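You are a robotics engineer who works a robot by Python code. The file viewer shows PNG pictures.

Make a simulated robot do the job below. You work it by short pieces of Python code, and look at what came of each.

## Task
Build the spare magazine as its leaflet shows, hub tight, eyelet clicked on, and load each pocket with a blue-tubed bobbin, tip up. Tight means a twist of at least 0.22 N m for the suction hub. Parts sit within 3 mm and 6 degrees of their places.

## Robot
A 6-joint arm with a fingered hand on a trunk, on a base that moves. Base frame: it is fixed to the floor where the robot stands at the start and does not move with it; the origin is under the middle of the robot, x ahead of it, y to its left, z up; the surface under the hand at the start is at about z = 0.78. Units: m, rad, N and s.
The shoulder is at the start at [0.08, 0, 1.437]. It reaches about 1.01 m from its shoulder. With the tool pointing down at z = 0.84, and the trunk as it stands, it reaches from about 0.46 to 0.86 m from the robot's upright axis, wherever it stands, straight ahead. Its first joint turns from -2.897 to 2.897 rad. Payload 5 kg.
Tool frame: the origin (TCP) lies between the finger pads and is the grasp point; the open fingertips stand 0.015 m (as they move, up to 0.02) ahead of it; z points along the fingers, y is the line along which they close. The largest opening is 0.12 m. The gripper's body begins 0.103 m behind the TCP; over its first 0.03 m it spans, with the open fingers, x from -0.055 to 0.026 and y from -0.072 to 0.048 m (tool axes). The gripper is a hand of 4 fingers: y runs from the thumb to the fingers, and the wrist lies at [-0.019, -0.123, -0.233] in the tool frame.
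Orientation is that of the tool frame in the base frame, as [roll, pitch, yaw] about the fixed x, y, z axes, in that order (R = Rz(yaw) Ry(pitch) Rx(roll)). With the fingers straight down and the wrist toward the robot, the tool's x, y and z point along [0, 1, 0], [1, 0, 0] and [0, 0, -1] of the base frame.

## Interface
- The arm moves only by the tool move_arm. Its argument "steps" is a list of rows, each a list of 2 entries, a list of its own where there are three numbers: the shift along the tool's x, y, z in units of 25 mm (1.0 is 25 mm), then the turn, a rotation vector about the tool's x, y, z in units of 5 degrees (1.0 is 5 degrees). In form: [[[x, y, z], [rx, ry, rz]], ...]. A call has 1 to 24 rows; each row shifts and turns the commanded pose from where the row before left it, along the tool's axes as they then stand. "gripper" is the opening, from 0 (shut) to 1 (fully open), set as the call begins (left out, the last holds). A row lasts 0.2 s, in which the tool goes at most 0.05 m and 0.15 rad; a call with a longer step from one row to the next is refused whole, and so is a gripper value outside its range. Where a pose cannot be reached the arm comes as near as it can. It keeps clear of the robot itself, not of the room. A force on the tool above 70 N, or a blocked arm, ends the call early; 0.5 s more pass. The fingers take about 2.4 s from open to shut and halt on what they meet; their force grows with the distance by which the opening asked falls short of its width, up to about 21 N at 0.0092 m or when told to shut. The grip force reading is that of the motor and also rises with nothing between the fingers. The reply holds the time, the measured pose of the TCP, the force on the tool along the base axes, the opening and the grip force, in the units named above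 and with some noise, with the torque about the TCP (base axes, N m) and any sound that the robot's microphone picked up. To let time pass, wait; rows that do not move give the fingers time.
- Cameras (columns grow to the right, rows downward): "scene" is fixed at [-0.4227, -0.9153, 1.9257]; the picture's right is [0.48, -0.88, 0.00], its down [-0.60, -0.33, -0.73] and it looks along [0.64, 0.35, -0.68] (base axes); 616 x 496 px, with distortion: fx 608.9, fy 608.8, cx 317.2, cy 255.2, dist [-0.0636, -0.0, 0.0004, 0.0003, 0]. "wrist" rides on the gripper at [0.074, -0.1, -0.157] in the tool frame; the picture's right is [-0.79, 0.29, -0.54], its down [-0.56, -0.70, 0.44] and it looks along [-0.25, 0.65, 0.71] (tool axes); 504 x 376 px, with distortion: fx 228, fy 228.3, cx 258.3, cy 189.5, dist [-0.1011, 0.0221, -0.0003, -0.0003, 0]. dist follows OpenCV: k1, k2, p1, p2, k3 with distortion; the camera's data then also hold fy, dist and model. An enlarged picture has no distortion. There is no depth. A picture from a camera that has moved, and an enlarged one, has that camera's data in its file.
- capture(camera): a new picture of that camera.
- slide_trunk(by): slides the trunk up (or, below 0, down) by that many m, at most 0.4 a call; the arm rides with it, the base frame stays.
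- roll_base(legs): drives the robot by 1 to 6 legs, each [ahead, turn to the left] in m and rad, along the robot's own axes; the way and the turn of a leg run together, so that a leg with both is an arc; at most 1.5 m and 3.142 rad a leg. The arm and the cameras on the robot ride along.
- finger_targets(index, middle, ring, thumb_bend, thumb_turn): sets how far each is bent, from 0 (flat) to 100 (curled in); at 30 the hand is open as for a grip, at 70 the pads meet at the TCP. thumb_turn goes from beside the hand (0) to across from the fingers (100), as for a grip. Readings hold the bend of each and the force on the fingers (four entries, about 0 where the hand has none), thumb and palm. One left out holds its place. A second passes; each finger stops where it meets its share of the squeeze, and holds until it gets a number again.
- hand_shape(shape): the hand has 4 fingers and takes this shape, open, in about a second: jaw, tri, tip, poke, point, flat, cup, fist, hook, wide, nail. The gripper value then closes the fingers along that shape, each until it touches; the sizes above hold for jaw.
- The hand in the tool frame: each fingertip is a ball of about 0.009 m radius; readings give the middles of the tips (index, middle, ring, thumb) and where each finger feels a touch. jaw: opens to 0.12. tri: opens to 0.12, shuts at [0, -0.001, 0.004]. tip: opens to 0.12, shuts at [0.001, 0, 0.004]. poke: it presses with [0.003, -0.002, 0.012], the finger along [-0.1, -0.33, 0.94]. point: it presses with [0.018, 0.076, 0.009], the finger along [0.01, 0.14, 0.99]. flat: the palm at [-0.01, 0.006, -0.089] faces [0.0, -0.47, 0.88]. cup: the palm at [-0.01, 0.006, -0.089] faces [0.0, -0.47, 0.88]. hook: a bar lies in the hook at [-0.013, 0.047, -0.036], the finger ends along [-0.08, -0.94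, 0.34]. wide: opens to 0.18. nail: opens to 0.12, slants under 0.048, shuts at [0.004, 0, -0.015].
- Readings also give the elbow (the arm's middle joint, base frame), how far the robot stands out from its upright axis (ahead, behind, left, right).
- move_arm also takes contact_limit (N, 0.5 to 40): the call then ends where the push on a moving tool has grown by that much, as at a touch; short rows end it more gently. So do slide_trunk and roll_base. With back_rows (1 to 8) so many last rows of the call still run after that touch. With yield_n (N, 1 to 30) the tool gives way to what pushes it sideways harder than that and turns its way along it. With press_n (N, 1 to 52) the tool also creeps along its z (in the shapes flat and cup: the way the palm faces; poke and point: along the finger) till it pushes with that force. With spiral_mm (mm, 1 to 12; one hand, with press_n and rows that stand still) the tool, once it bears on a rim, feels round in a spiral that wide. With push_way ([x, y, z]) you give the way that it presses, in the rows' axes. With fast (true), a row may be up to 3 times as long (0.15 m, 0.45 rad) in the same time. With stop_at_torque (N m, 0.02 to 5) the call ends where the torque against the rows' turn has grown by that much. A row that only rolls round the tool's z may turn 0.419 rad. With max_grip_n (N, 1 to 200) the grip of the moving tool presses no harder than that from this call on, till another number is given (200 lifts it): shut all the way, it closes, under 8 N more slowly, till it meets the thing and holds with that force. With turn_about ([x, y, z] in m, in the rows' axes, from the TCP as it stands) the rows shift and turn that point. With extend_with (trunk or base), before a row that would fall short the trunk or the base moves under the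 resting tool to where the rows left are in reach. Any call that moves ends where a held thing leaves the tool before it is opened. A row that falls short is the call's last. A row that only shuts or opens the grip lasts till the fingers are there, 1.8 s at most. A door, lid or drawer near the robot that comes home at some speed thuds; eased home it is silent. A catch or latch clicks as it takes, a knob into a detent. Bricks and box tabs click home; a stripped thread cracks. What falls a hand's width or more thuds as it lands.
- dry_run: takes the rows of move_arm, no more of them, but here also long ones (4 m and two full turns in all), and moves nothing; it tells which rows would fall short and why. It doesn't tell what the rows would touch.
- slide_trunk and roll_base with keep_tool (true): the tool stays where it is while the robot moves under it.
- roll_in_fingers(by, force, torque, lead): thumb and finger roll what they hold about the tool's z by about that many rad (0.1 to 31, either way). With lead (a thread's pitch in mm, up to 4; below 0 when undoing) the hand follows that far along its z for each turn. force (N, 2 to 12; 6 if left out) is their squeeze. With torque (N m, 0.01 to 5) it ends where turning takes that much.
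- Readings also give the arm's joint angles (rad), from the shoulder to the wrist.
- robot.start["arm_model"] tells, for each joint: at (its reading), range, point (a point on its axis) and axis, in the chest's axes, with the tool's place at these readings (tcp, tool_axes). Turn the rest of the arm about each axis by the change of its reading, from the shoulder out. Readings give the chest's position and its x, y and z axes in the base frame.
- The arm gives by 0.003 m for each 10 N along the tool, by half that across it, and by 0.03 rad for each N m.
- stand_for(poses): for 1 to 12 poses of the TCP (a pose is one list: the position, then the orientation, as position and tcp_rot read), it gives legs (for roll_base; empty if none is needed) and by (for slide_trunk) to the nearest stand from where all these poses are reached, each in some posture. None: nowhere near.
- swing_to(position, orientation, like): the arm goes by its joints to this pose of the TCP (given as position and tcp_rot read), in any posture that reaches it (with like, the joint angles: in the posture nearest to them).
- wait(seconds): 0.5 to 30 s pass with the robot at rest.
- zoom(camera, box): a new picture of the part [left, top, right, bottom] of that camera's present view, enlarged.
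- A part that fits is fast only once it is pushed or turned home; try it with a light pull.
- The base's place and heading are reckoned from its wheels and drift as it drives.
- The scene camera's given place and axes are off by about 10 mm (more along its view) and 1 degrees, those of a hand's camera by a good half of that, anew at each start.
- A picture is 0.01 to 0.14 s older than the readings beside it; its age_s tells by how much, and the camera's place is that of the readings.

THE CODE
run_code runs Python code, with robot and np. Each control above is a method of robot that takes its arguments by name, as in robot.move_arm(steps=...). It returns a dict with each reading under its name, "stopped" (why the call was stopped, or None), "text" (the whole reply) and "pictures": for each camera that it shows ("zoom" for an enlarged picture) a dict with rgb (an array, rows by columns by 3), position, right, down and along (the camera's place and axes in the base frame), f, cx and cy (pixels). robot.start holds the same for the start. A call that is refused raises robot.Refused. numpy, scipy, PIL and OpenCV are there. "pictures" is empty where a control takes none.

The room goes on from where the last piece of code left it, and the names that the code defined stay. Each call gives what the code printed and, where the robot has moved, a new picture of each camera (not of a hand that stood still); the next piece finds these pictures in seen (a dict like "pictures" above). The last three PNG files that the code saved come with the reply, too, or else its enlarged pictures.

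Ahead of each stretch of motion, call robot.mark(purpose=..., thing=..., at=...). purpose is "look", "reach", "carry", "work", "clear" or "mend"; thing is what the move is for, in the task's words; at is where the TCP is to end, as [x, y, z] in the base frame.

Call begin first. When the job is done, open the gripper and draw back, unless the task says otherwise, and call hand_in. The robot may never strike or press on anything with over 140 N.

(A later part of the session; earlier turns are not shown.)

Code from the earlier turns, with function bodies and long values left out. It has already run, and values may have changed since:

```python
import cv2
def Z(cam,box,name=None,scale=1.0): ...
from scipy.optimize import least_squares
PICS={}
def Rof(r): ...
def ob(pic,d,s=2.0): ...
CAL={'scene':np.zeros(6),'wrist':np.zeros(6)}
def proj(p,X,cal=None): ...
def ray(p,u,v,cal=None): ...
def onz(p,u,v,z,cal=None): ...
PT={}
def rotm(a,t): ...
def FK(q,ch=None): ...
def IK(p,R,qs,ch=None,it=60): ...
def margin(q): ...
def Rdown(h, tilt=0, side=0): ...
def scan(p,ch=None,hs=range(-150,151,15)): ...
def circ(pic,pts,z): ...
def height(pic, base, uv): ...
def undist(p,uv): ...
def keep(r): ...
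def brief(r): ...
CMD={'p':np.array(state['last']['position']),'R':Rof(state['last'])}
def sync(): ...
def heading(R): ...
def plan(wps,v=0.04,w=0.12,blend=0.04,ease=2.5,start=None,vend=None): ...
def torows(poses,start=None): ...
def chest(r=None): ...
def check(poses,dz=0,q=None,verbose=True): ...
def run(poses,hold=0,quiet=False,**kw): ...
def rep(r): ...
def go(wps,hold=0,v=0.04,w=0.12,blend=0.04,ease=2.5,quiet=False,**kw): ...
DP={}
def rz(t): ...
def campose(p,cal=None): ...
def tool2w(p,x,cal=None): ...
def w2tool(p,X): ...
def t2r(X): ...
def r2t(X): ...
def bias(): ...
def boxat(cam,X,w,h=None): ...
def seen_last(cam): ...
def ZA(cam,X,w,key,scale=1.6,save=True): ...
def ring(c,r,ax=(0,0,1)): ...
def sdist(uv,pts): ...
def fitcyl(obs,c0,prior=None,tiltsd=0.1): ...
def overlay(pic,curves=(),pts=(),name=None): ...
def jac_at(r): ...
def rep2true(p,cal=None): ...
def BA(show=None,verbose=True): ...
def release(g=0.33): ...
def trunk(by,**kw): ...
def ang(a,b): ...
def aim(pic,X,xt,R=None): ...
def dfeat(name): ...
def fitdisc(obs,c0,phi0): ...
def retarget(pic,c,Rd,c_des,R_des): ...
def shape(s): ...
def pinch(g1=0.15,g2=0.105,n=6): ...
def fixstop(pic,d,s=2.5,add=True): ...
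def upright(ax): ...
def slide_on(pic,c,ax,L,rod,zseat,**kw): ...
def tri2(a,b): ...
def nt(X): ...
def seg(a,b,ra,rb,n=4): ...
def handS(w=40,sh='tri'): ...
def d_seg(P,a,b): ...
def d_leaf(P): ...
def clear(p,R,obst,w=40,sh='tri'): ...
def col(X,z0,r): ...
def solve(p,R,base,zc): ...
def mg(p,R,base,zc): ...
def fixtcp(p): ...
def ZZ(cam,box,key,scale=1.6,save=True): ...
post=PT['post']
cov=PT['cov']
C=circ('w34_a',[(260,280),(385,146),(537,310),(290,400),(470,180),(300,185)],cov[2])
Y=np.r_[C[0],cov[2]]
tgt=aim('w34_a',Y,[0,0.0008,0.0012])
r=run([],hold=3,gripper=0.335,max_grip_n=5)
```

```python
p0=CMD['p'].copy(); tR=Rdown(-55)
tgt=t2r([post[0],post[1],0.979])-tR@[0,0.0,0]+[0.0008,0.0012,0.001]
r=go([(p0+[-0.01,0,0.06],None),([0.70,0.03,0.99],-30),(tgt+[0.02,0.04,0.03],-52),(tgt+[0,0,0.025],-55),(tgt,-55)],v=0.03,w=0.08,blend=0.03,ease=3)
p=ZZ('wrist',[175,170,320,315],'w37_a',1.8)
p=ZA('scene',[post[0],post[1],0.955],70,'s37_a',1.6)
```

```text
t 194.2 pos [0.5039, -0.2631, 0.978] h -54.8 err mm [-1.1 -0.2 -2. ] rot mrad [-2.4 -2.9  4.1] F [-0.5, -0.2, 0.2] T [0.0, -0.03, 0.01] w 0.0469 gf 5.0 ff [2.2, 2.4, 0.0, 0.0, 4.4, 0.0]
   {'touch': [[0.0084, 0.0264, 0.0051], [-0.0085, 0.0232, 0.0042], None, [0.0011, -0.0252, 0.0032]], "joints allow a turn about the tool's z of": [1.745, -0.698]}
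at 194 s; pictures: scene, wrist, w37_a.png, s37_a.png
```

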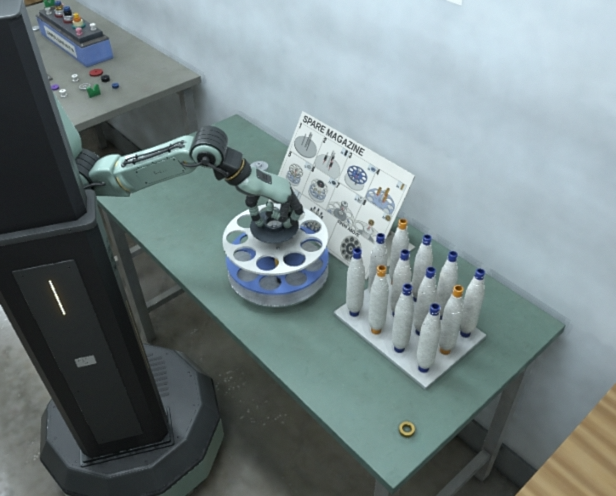

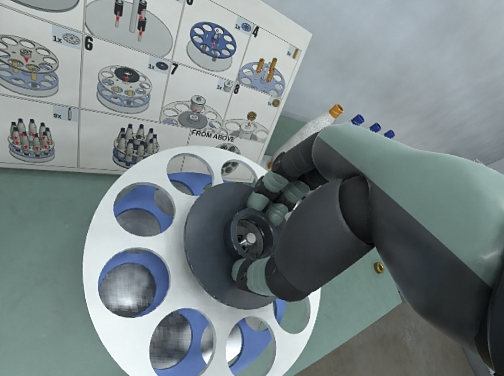

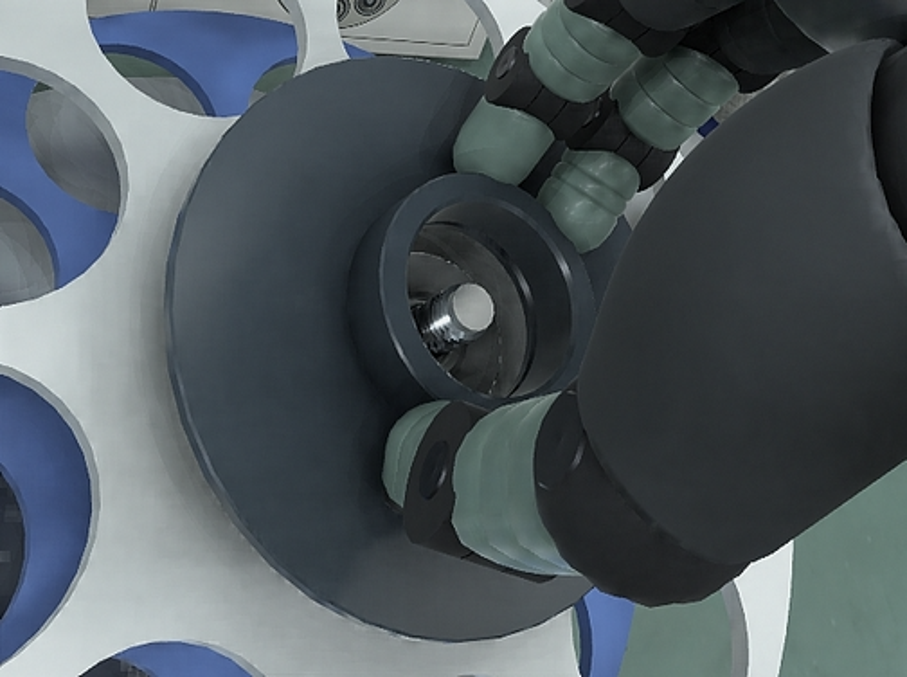

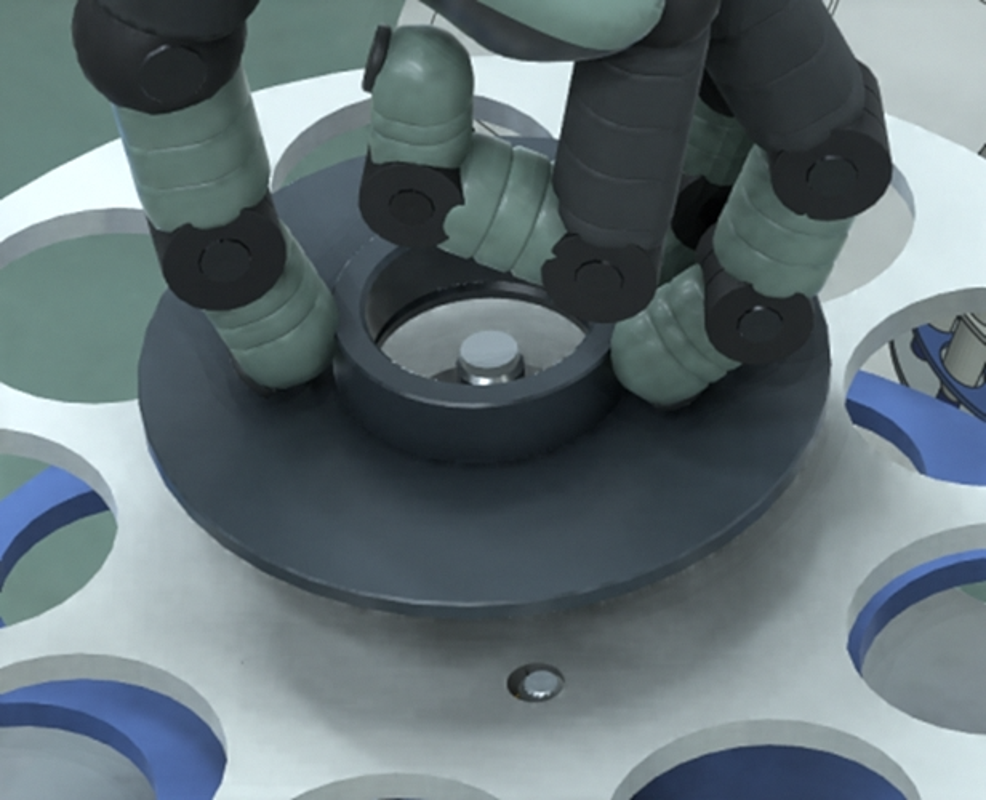

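```python
fixstop('w37_a',dict(post=(472,307)),2.5)
c,ax=fitcyl([('s37_a',0.013,0.060,[(138,385),(831,350),(480,603),(250,556),(720,530),(290,178)]),('s37_a',0.0,0.0258,[(331,325),(480,403),(400,388),(560,388)]),
 ('w37_a',0.013,0.060,[(171,320),(385,56),(240,118),(450,639),(260,540),(200,450)]),('w37_a',0,0.0258,[(380,280),(462,173),(560,225),(415,370)])],tool2w('w37_a',[0,0,0.002]))
eb=c-ax*0.016-post; print(w2tool('w37_a',c),eb)
WB=onz('s34_a',449,277,0.948); print('white boss',WB-post)
assert np.linalg.norm(eb[:2])<0.005
r=slide_on('w37_a',c,ax,0.016,np.r_[post[:2],0.949],0.926)
p=ZA('scene',[post[0],post[1],0.94],70,'s38_a',1.4)
```

```text
stop fix [-0.4 -0.4  0.3 -0.   0.  -0. ] res [0.7 0.1]
top [ 0.501  -0.2684  0.9765] tilt deg [-1.4165 -1.3488] rms px 2.3
[0.0013 0.0002 0.0016] [ 0.0006  0.0015 -0.0063]
white boss [-0.001   0.0001 -0.0188]
STOPPED: stopped in row 6: the force on the tool changed by as much as was asked; the commanded pose now lies on the row's line, as far along as the tool got
t 196.5 pos [0.5033, -0.2645, 0.9479] h -55.0 err mm [0. 0. 0.] rot mrad [0. 0. 0.] F [0.0, -0.5, 1.9] T [0.02, 0.01, 0.02] w 0.0417 gf 5.1 ff [1.7, 1.1, 0.0, 0.0, 2.7, 0.0]
   {'touch': [[0.0105, 0.0256, 0.005], [-0.0092, 0.0238, 0.0036], None, [0.0009, -0.0252, 0.003]], "joints allow a turn about the tool's z of": [2.094, -2.269], 'stopped in row 6': "the force on the tool changed by as much as was asked; the commanded pose now lies on the row's line, as far along as the tool got"}
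at 196 s; pictures: scene, wrist, s38_a.png
```

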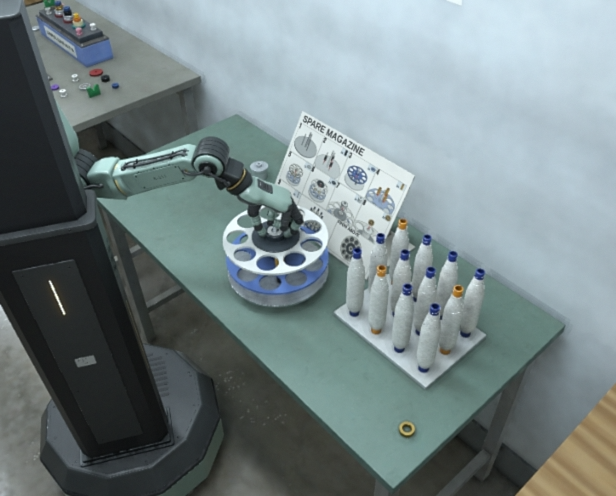

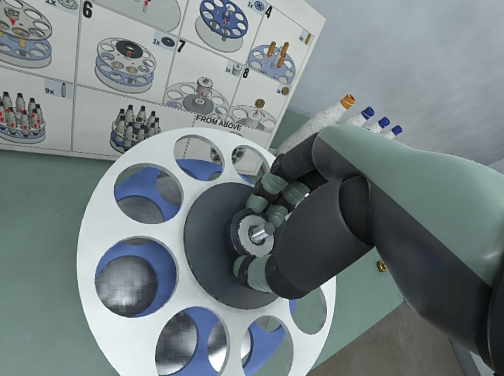

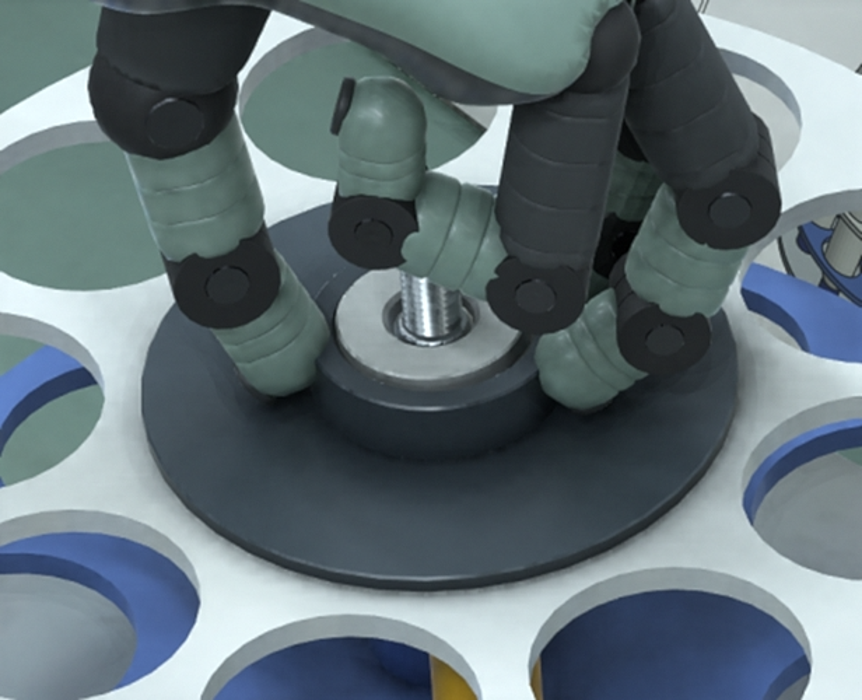

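```python
hub=PT['hub']; T=t2r(hub); p0=CMD['p'].copy()
robot.mark(purpose='clear',thing='cover',at=[p0[0],p0[1],1.0])
r=run([],hold=1,gripper=0.55,quiet=True)
robot.mark(purpose='reach',thing='suction hub',at=[T[0],T[1],0.806])
P=plan([([p0[0],p0[1],1.01],None),([0.68,-0.03,1.0],-30),([T[0]-0.03,T[1]+0.01,0.91],-10),([T[0],T[1],0.865],-8)],v=0.045,blend=0.03)
check(P); print(min(clear(r2t(p),R,{'leaf':None},120)['leaf'] for p,R in P),clear(np.r_[hub[:2],0.806],Rdown(-8),{'leaf':None},80))
r=run(P)
r=shape('tip'); print(r['fingertips'])
p=ZA('wrist',hub,120,'w39_a',1.6); print(proj('w39_a',hub))
p=ZA('scene',hub+[0,0,0.06],80,'s39_a',1.4)
p=ZA('scene',[post[0],post[1],0.95],45,'s39_b',1.4)
```

```text
rows 16 margin 0.51 err 0.0000 dq 0.18 elbow low [0.2985 0.1885 1.1007] q end [ 1.1881  0.3377  0.      1.2376  0.1855 -0.9532 -0.3115]
51 {'leaf': 69}
STOPPED: stopped in row 2: the held thing left the tool; the commanded pose is now the measured one
t 199.0 pos [0.5039, -0.2643, 0.9499] h -55.0 err mm [0. 0. 0.] rot mrad [0. 0. 0.] F [-0.6, 0.0, -0.1] T [0.01, 0.0, 0.01] w 0.0652 gf 0.1 ff [0.0, 0.0, 0.0, 0.1, 0.0, 0.0]
   {"joints allow a turn about the tool's z of": [2.094, -0.873], 'stopped in row 2': 'the held thing left the tool; the commanded pose is now the measured one'}
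t 199.9 pos [0.5033, -0.2623, 0.9507] h -55.0 err mm [-0.6  2.   0.8] rot mrad [0. 0. 0.] F [0.1, -0.2, 0.2] T [-0.04, 0.02, 0.01] w 0.115 gf 0.1 ff [0.1, 0.0, 0.0, 0.0, 0.0, 0.1]
[[0.0015, 0.0679, 0.0042], [-0.0117, -0.0036, -0.0501], [-0.0328, -0.0075, -0.0651], [0.0007, -0.0677, 0.0035]]
[-2478.8203  -229.8954]
at 200 s; pictures: scene, wrist, w39_a.png, s39_a.png, s39_b.png
```

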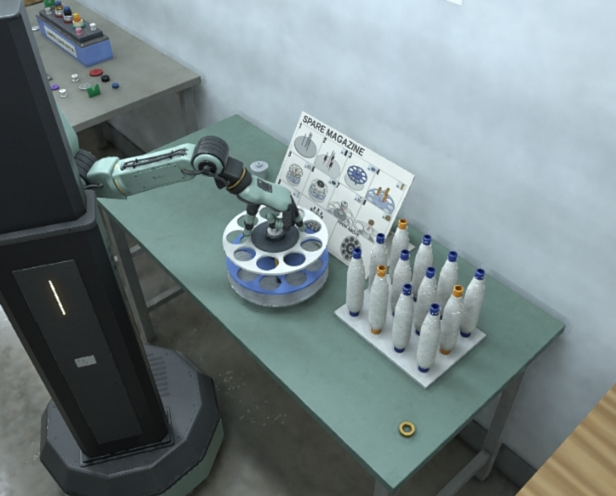

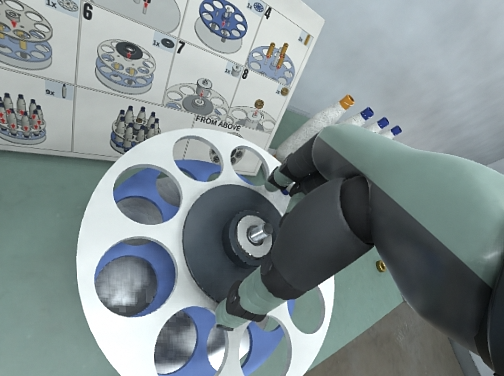

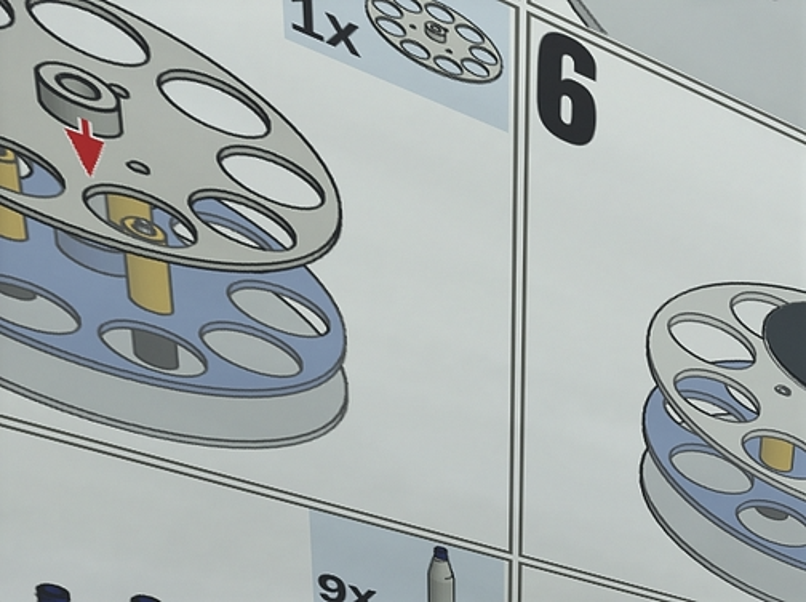

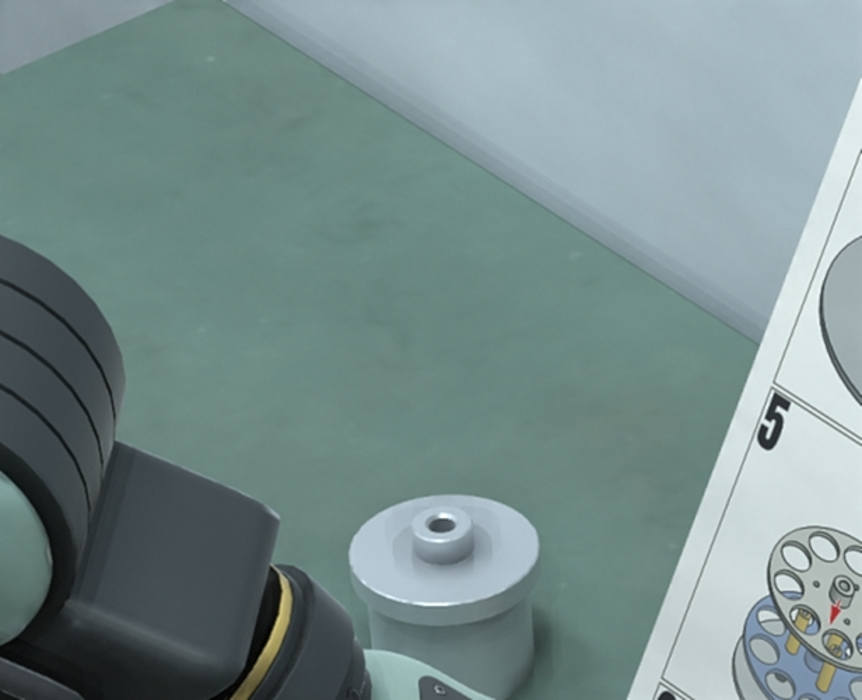

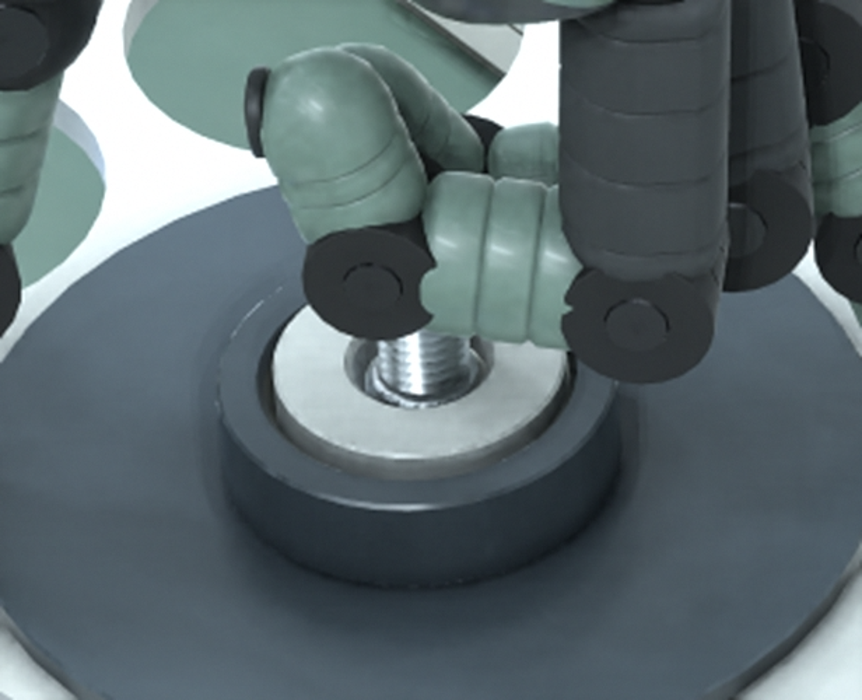

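```python
def must(r):
    if r['stopped']: raise RuntimeError('stopped: '+r['stopped'])
    return r
p0=CMD['p'].copy()
P=plan([([p0[0],p0[1],1.01],None),([0.68,-0.03,1.0],-30),([T[0]-0.03,T[1]+0.01,0.91],-10),([T[0],T[1],0.86],-8)],v=0.045,blend=0.03)
r=must(run(P,gripper=0.62)); print(r['fingertips'],r['bend'])
p=ZA('wrist',hub,120,'w39_a',1.6); print(proj('w39_a',hub))
p=ZA('scene',hub+[0,0,0.05],60,'s39_a',1.5)
p=ZA('scene',[post[0],post[1],0.94],60,'s39_b',1.4); print(proj('s39_b',PT['post']),proj('s39_b',PT['rC']))
```

```text
t 203.6 pos [0.856, 0.0296, 0.8584] h -8.0 err mm [-1.8  1.  -1.6] rot mrad [ 3.   7.2 -0.2] F [0.1, -0.1, 1.2] T [0.03, -0.02, 0.01] w 0.0734 gf 0.1 ff [0.1, 0.0, 0.0, 0.0, 0.0, 0.1]
   {"joints allow a turn about the tool's z of": [1.745, -1.047]}
[[0.0001, 0.0462, 0.0051], [-0.0114, -0.0041, -0.0554], [-0.0333, -0.0079, -0.0654], [-0.0006, -0.0474, 0.0039]] [45.0, 93.0, 95.0, 46.0, 100.0]
[399.9457 297.7114]
[426.7858 227.8251] [480.4696 565.4756]
at 204 s; pictures: scene, wrist, w39_a.png, s39_a.png, s39_b.png
```

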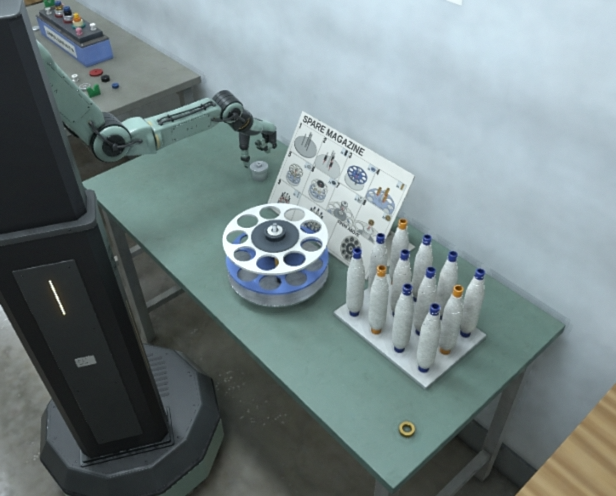

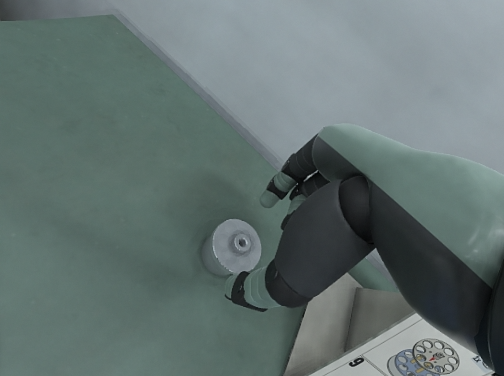

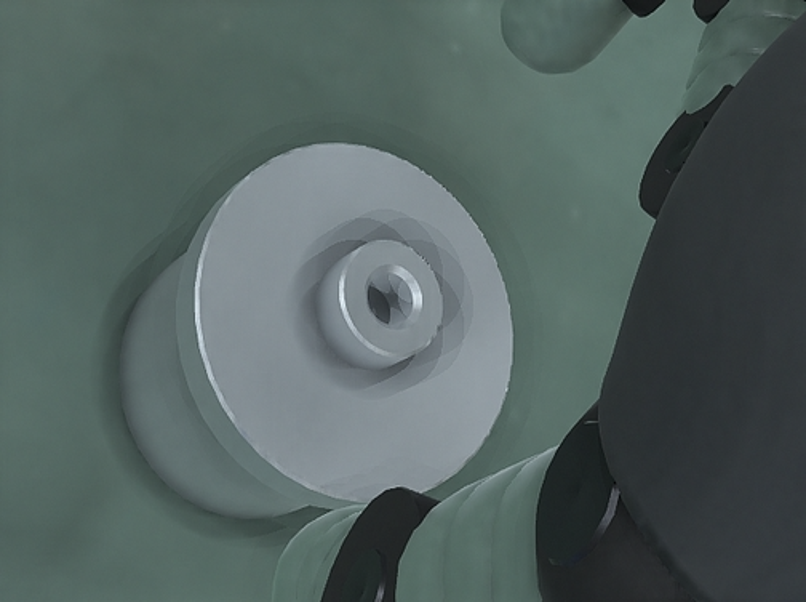

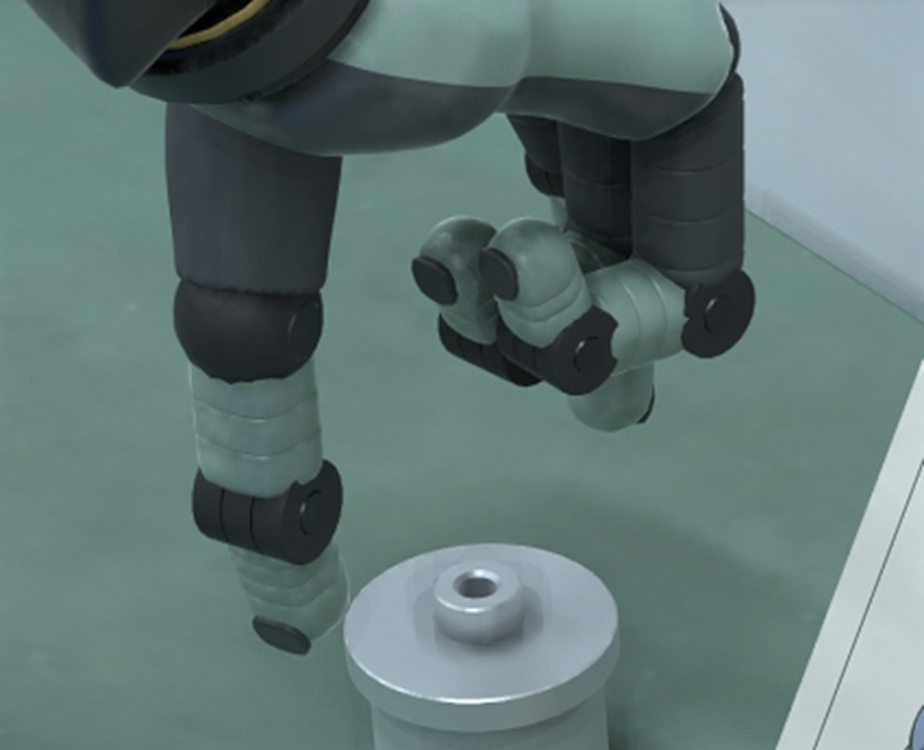

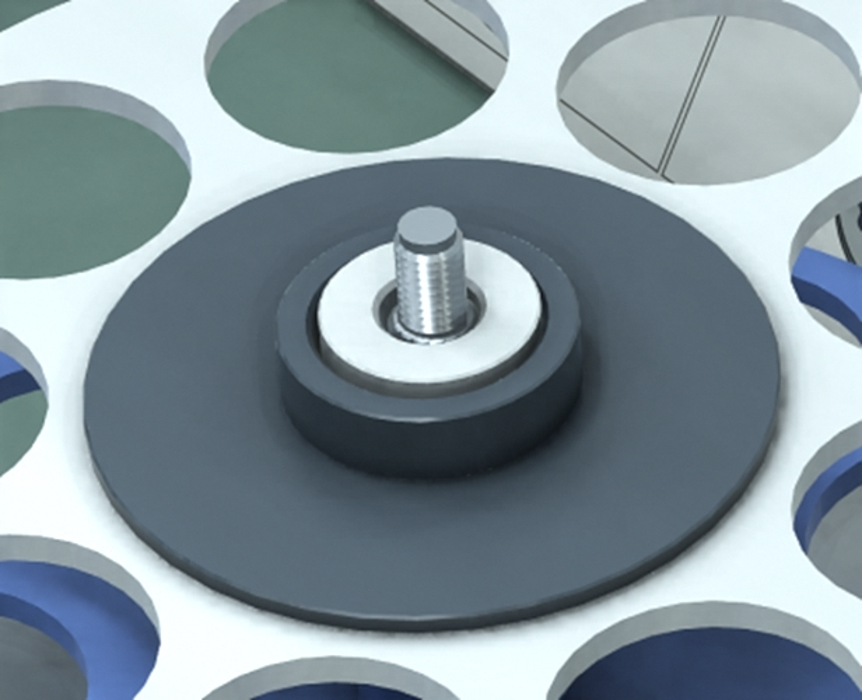

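```python
fixstop('w39_a',dict(hub=(395,297)),2.5)
Y=onz('w39_a',395,297,hub[2]); print(Y-hub)
tgt=aim('w39_a',Y,[0,0.0,-0.0108])
r=must(go([(tgt+[0,0,0.025],None),(tgt,None)],v=0.01,ease=1.5,blend=0.01))
p=ZZ('wrist',[190,170,320,290],'w40_a',1.4); print(proj('w40_a',tool2w('w40_a',[0,0,-0.0108])))
r=run([],hold=2,gripper=0.44,max_grip_n=7); print(r['fingertips'])
p=ZZ('wrist',[190,170,320,290],'w40_b',1.4)
p=ZA('scene',hub,45,'s40_a',1.4)
```

```text
stop fix [ 0.  -0.5  0.3 -0.1 -0.  -0. ] res [0.4 0.1]
[-0.      0.0002  0.    ]
t 205.1 pos [0.859, 0.0291, 0.8194] h -8.0 err mm [-0.7  1.3 -0.9] rot mrad [2.5 3.3 0.8] F [0.5, 0.3, 0.8] T [-0.01, 0.01, 0.0] w 0.0734 gf 0.1 ff [0.0, 0.1, 0.0, 0.0, 0.0, 0.0]
   {"joints allow a turn about the tool's z of": [1.571, -0.873]}
[397.2477 265.1911]
t 206.6 pos [0.8585, 0.0293, 0.8196] h -8.0 err mm [-1.2  1.5 -0.7] rot mrad [0.5 3.6 0.8] F [-0.7, -0.3, 0.3] T [0.01, 0.01, 0.0] w 0.0529 gf 0.1 ff [0.0, 0.0, 0.0, 0.0, 0.5, 0.0]
   {'mean force': [0.03, 0.1, -0.09], 'touch': [None, None, None, [-0.0004, -0.0276, 0.0041]], "joints allow a turn about the tool's z of": [1.571, -0.873]}
[[-0.0007, 0.0364, 0.0056], [-0.0107, -0.0044, -0.0562], [-0.0333, -0.0079, -0.0654], [0.0002, -0.0372, 0.0039]]
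at 207 s; pictures: scene, wrist, w40_a.png, w40_b.png, s40_a.png
```

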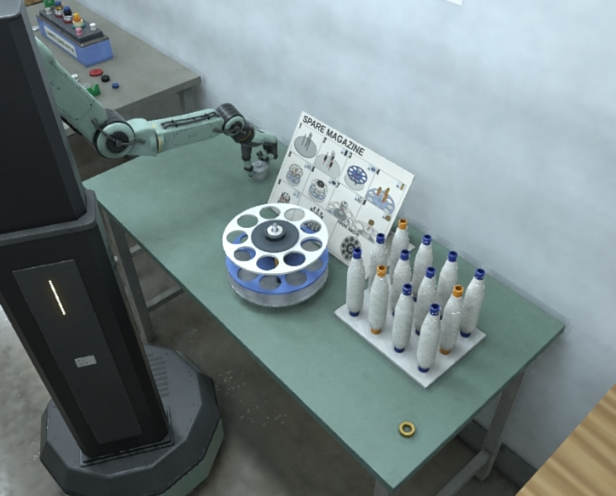

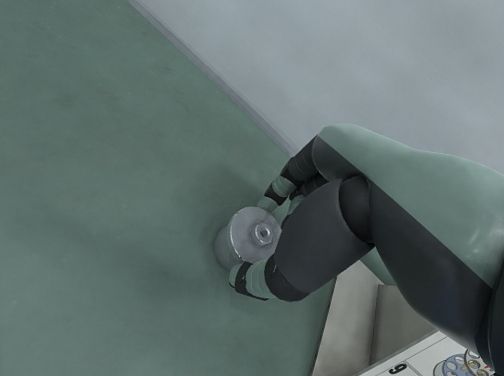

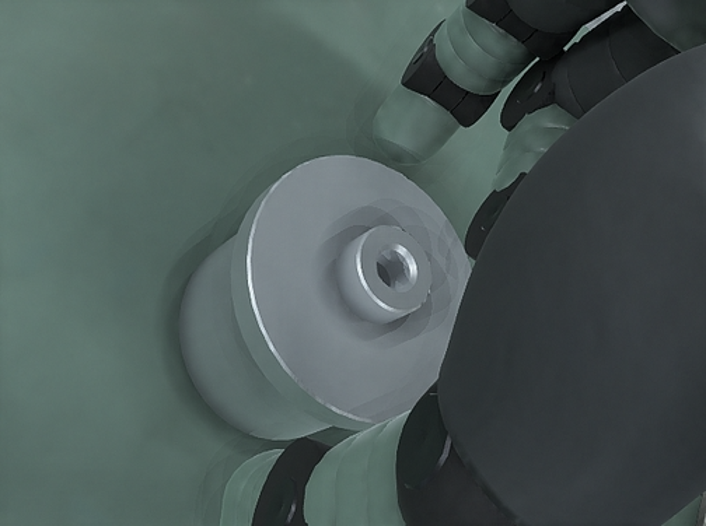

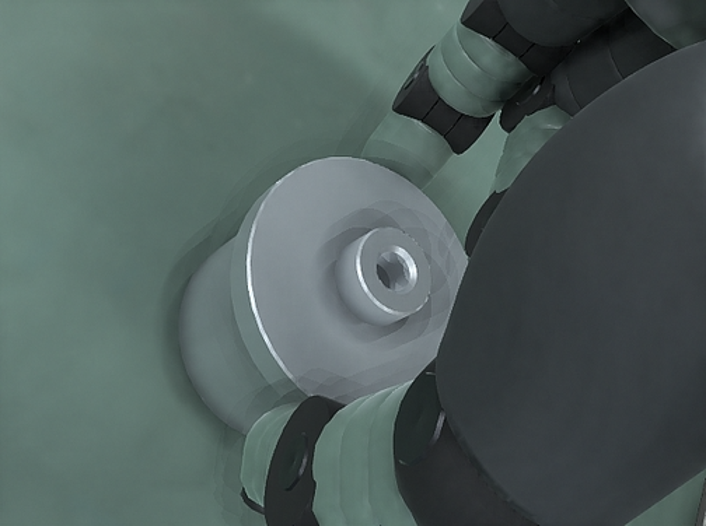

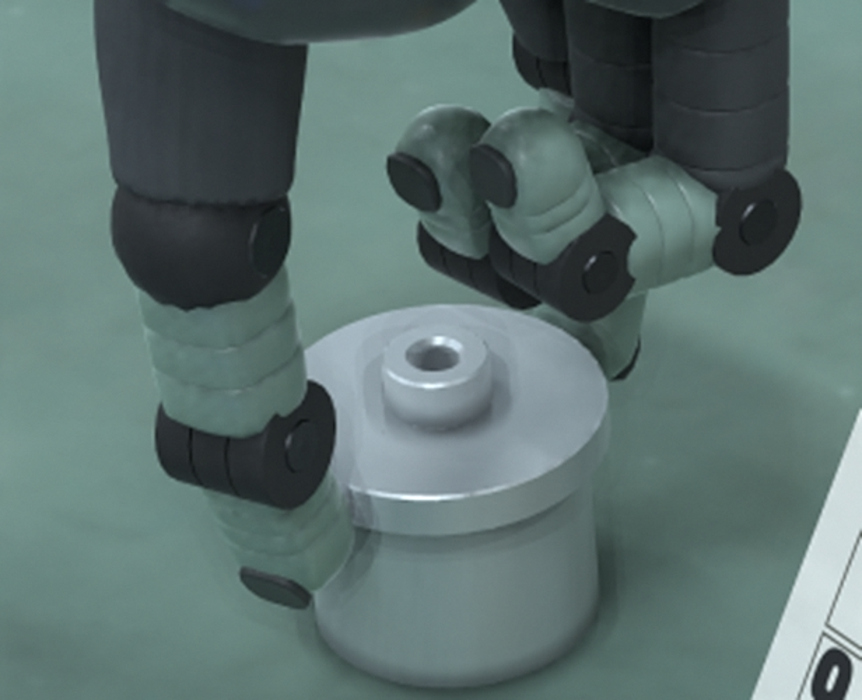

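```python
r=run([],hold=2,gripper=0.375,max_grip_n=8); print(r['fingertips'])
assert r['finger forces'][4]>3
robot.mark(purpose='carry',thing='suction hub',at=list(t2r([post[0],post[1],1.005])))
r=must(go([(CMD['p']+[0,0,0.025],None)],v=0.008,ease=1,hold=2)); print(r['fingertips'])
p=ZZ('wrist',[200,180,310,280],'w41_a',1.8)
p=ZA('scene',hub+[0,0,0.015],45,'s41_a',1.4)
```

```text
t 207.7 pos [0.8586, 0.0293, 0.8194] h -8.0 err mm [-1.1  1.5 -0.9] rot mrad [0.5 3.6 0.8] F [-0.8, 0.5, 0.2] T [-0.01, 0.0, 0.0] w 0.0495 gf 8.5 ff [6.6, 0.0, 0.0, 0.1, 7.3, 0.0]
   {'mean force': [-0.54, 0.4, 0.31], 'touch': [[0.0, 0.0269, 0.0054], None, None, [-0.0001, -0.0281, 0.0042]], "joints allow a turn about the tool's z of": [1.571, -0.873]}
[[-0.0004, 0.0339, 0.0052], [-0.0116, -0.0047, -0.0639], [-0.033, -0.0074, -0.0729], [-0.0007, -0.035, 0.0041]]
t 209.3 pos [0.8592, 0.0291, 0.8439] h -8.0 err mm [-0.5  1.3 -1.4] rot mrad [0.5 3.6 0.8] F [0.0, -0.1, -1.5] T [0.03, 0.02, -0.01] w 0.0492 gf 7.9 ff [6.9, 0.1, 0.0, 0.0, 6.9, 0.1]
   {'mean force': [-0.62, -0.19, -1.72], 'touch': [[-0.0009, 0.0288, 0.005], None, None, [0.0003, -0.027, 0.0046]], "joints allow a turn about the tool's z of": [1.571, -1.047]}
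[[-0.0004, 0.0339, 0.0052], [-0.0108, -0.0023, -0.0679], [-0.0339, -0.005, -0.0779], [-0.0007, -0.035, 0.0041]]
at 209 s; pictures: scene, wrist, w41_a.png, s41_a.png
```

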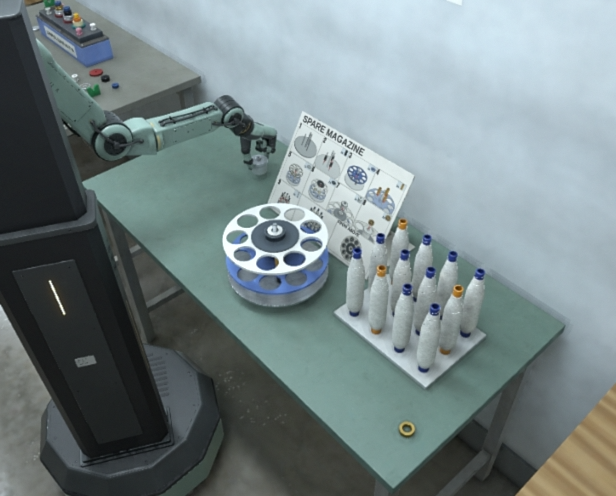

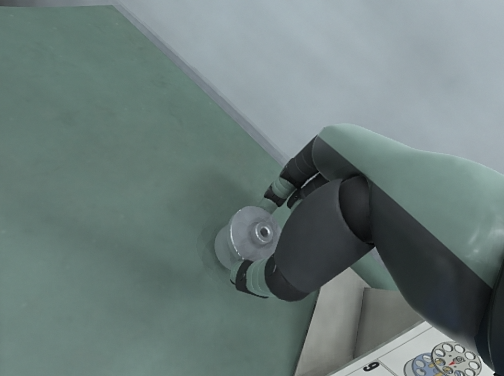

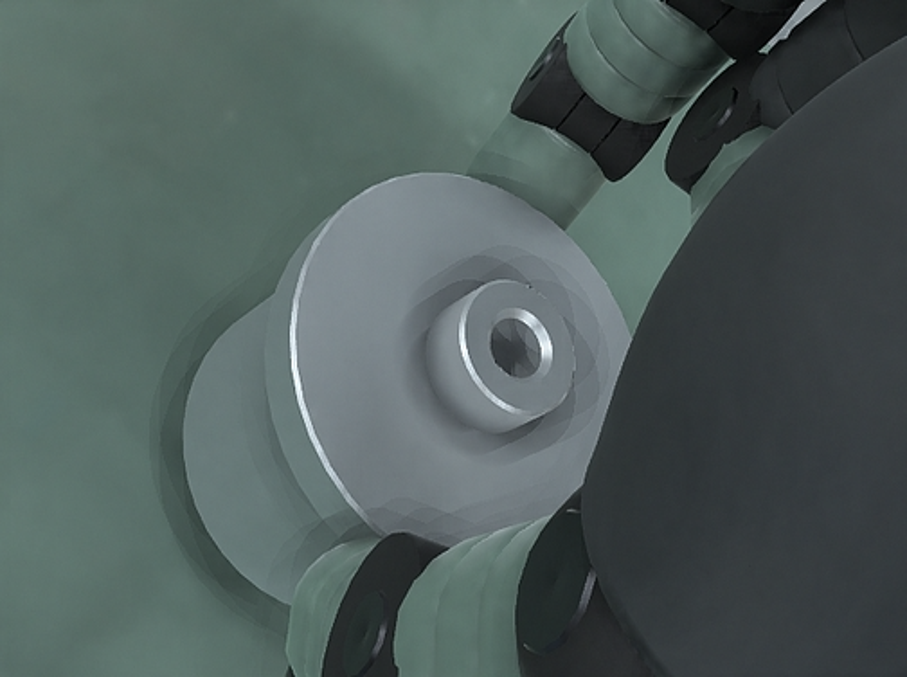

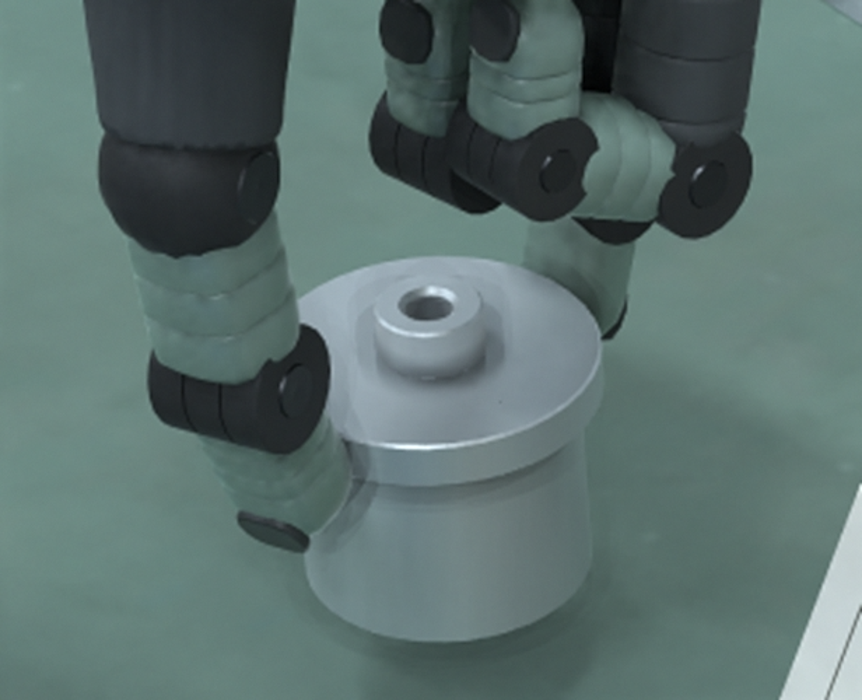

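```python
p0=CMD['p'].copy(); tR=Rdown(10)
tgt=t2r([post[0],post[1],1.015])+[0.0008,0.0,0.001]
P=plan([(p0+[-0.01,0.005,0.05],None),([0.66,-0.02,1.01],0),(tgt+[0.02,0.04,0.02],8),(tgt,10)],v=0.03,w=0.08,blend=0.03,ease=3)
check(P); print(min(clear(r2t(p),R,{'leaf':None},56)['leaf'] for p,R in P))
check(plan([(tgt,-50),(tgt,-110),(tgt,-135)],start=P[-1]),q=check(P,verbose=False)[2])
r=must(run(P))
p=ZZ('wrist',[200,180,310,280],'w42_a',1.8)
p=ZA('scene',[post[0],post[1],0.985],50,'s42_a',1.6)
p=ZZ('wrist',[100,150,260,330],'w42_b',1.6)
```

```text
rows 23 margin 0.14 err 0.0000 dq 0.11 elbow low [0.3128 0.1737 1.1038] q end [ 2.1311  0.4501  0.      1.5072  0.6732 -1.841  -1.2846]
65
rows 24 margin 0.14 err 0.0000 dq 0.13 elbow low [0.307  0.1262 1.1117] q end [ 1.6776  0.3494  0.      1.6676 -0.6768 -1.8676  1.2198]
t 214.2 pos [0.5076, -0.2567, 1.0192] h 9.8 err mm [2.6 7.4 3.2] rot mrad [-1.4  2.4 -4.3] F [-0.5, -0.2, -1.8] T [-0.02, 0.04, 0.01] w 0.0496 gf 7.8 ff [6.8, 0.1, 0.0, 0.0, 6.8, 0.0]
   {'touch': [[-0.0007, 0.028, 0.0048], None, None, [0.0016, -0.0269, 0.0038]], 'out of reach, approached as far as the arm can': "row 23 (row 23: the arm would meet the robot's body; short by 0.005 m and 0.0 rad)", "joints allow a turn about the tool's z of": [2.793, -0.349]}
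at 214 s; pictures: scene, wrist, w42_a.png, s42_a.png, w42_b.png
```

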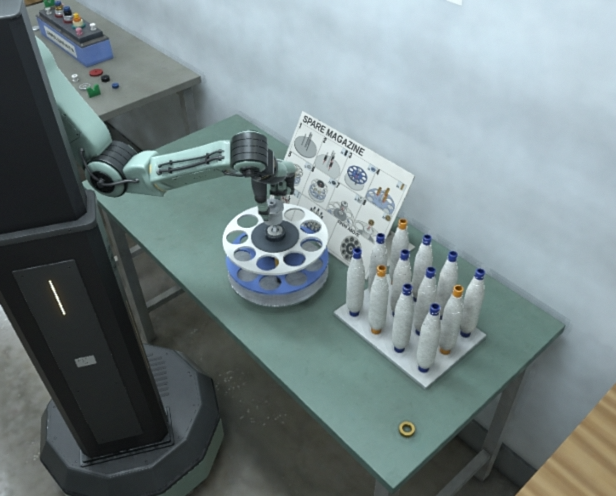

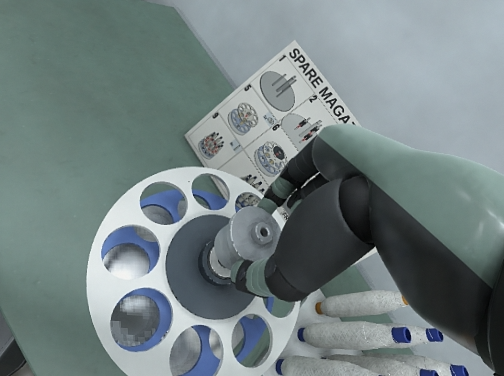

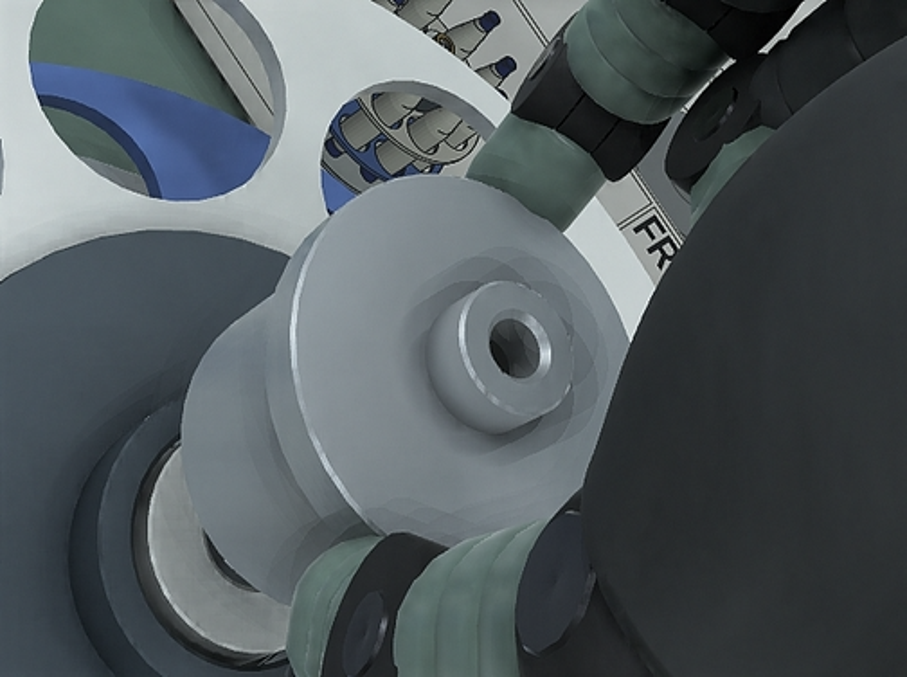

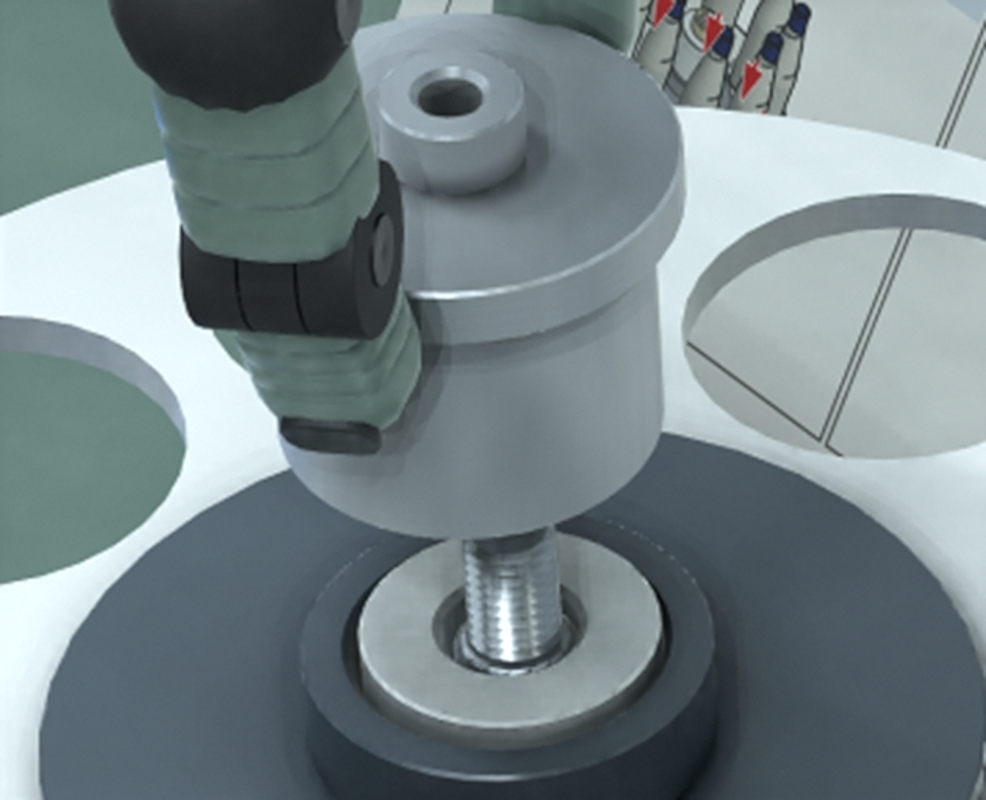

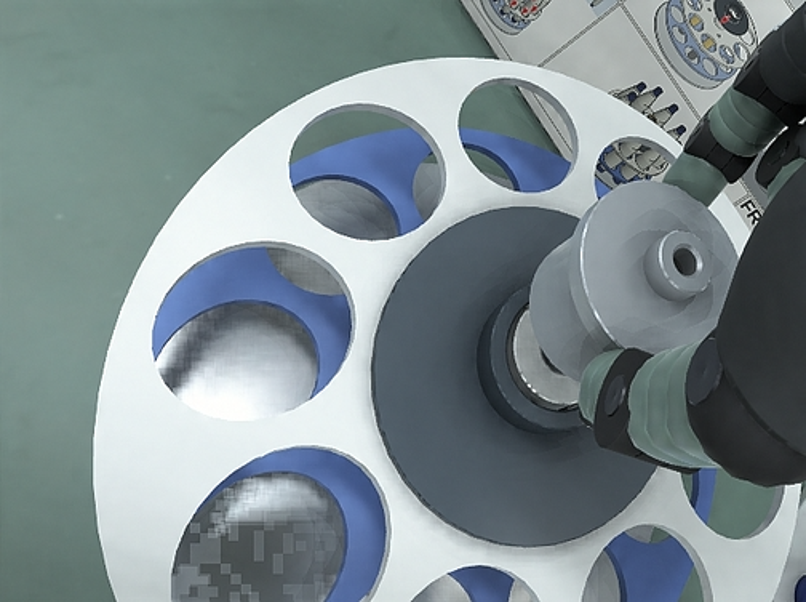

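```python
print(robot.dry_run(steps=[[[0,0,0],[0,0,0]]])['text'])
CV=circ('s39_b',[(85,395),(450,158),(779,372),(420,618),(200,560),(680,540),(230,212)],0.931); print(CV,post)
def fixstop_ring(pic,items):
    st=PICS[pic]['stop']
    def res(x):
        cal=dict(CAL); cal['DP']={st:x}
        return np.concatenate([sdist(proj(pc,ring(c,rad),cal),pts)/2 for pc,c,rad,pts in items]+[x/[.0007,.0007,.0007,.002,.002,.002]])
    r=least_squares(res,np.zeros(6),x_scale=0.001); DP[st]=r.x; print('stop fix',np.round(r.x*1e3,1),'res',np.round(r.fun[:-6],1))
fixstop_ring('w42_b',[('w42_b',np.r_[CV[0],0.931],CV[1]/2,[(373,370),(520,207),(420,258),(520,545),(420,500),(610,520)])])
c,ax=fitcyl([('s42_a',0,0,[(450,95)]),('s42_a',0.0094,0.0276,[(682,150),(450,295),(600,255),(470,14),(610,50)]),('s42_a',0.050,0.0238,[(664,405),(470,539),(300,480),(600,502),(370,524)]),
 ('w42_a',0,0,[(518,345)]),('w42_a',0.0094,0.0276,[(295,330),(430,174),(340,208),(340,490),(560,228),(610,298)]),('w42_a',0.050,0.0238,[(182,430),(215,340),(215,550),(270,597)])],tool2w('w42_a',[0,0,-0.011]))
print(w2tool('w42_a',c),w2tool('w42_a',c-ax*0.0504),c-ax*0.0504-post)
g=PICS['s42_a']['rgb'].astype(float).mean(2)
zs=np.arange(0.9470,0.9640,0.00005); vd=np.array([-0.82,-0.57,0])
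for off in (-25,0,25):
    d=rz(np.radians(off))@vd
    uv=(proj('s42_a',np.array([np.r_[post[:2],z]+d*0.006 for z in zs]))+.5)/1.6-.5
    v=cv2.remap(g.astype(np.float32),uv[:,0].astype(np.float32)[None],uv[:,1].astype(np.float32)[None],cv2.INTER_CUBIC)[0]
    v=v-np.polyval(np.polyfit(zs-zs.mean(),v,3),zs-zs.mean()); ps_=np.arange(0.8,3.2,0.02)
    a=[abs((v*np.hanning(len(v))*np.exp(2j*np.pi*zs*1e3/p_)).sum()) for p_ in ps_]; print('pitch',ps_[np.argmax(a)])
```

```text
every row is in reach
fingertips at the last pose, as now bent (base frame): [[0.541, -0.252, 1.014], [0.507, -0.269, 1.088], [0.508, -0.291, 1.097], [0.473, -0.263, 1.016]]
(array([ 0.5015, -0.2684]), np.float64(0.1188), np.float64(0.00046)) [ 0.5008 -0.2696  0.9668]
stop fix [ 0.8  0.8 -0.1  0.6 -0.4  0. ] res [-0.2 -1.   1.5  0.3 -1.1 -0.9]
top [ 0.5061 -0.2632  1.028 ] tilt deg [ 1.1202 -0.3202] rms px 4.4
[-0.      0.0003 -0.0085] [ 0.0005 -0.0006  0.0418] [0.0044 0.0067 0.0108]
pitch 1.760000000000001
pitch 1.7400000000000009
pitch 1.760000000000001
at 214 s; pictures: scene, wrist
```

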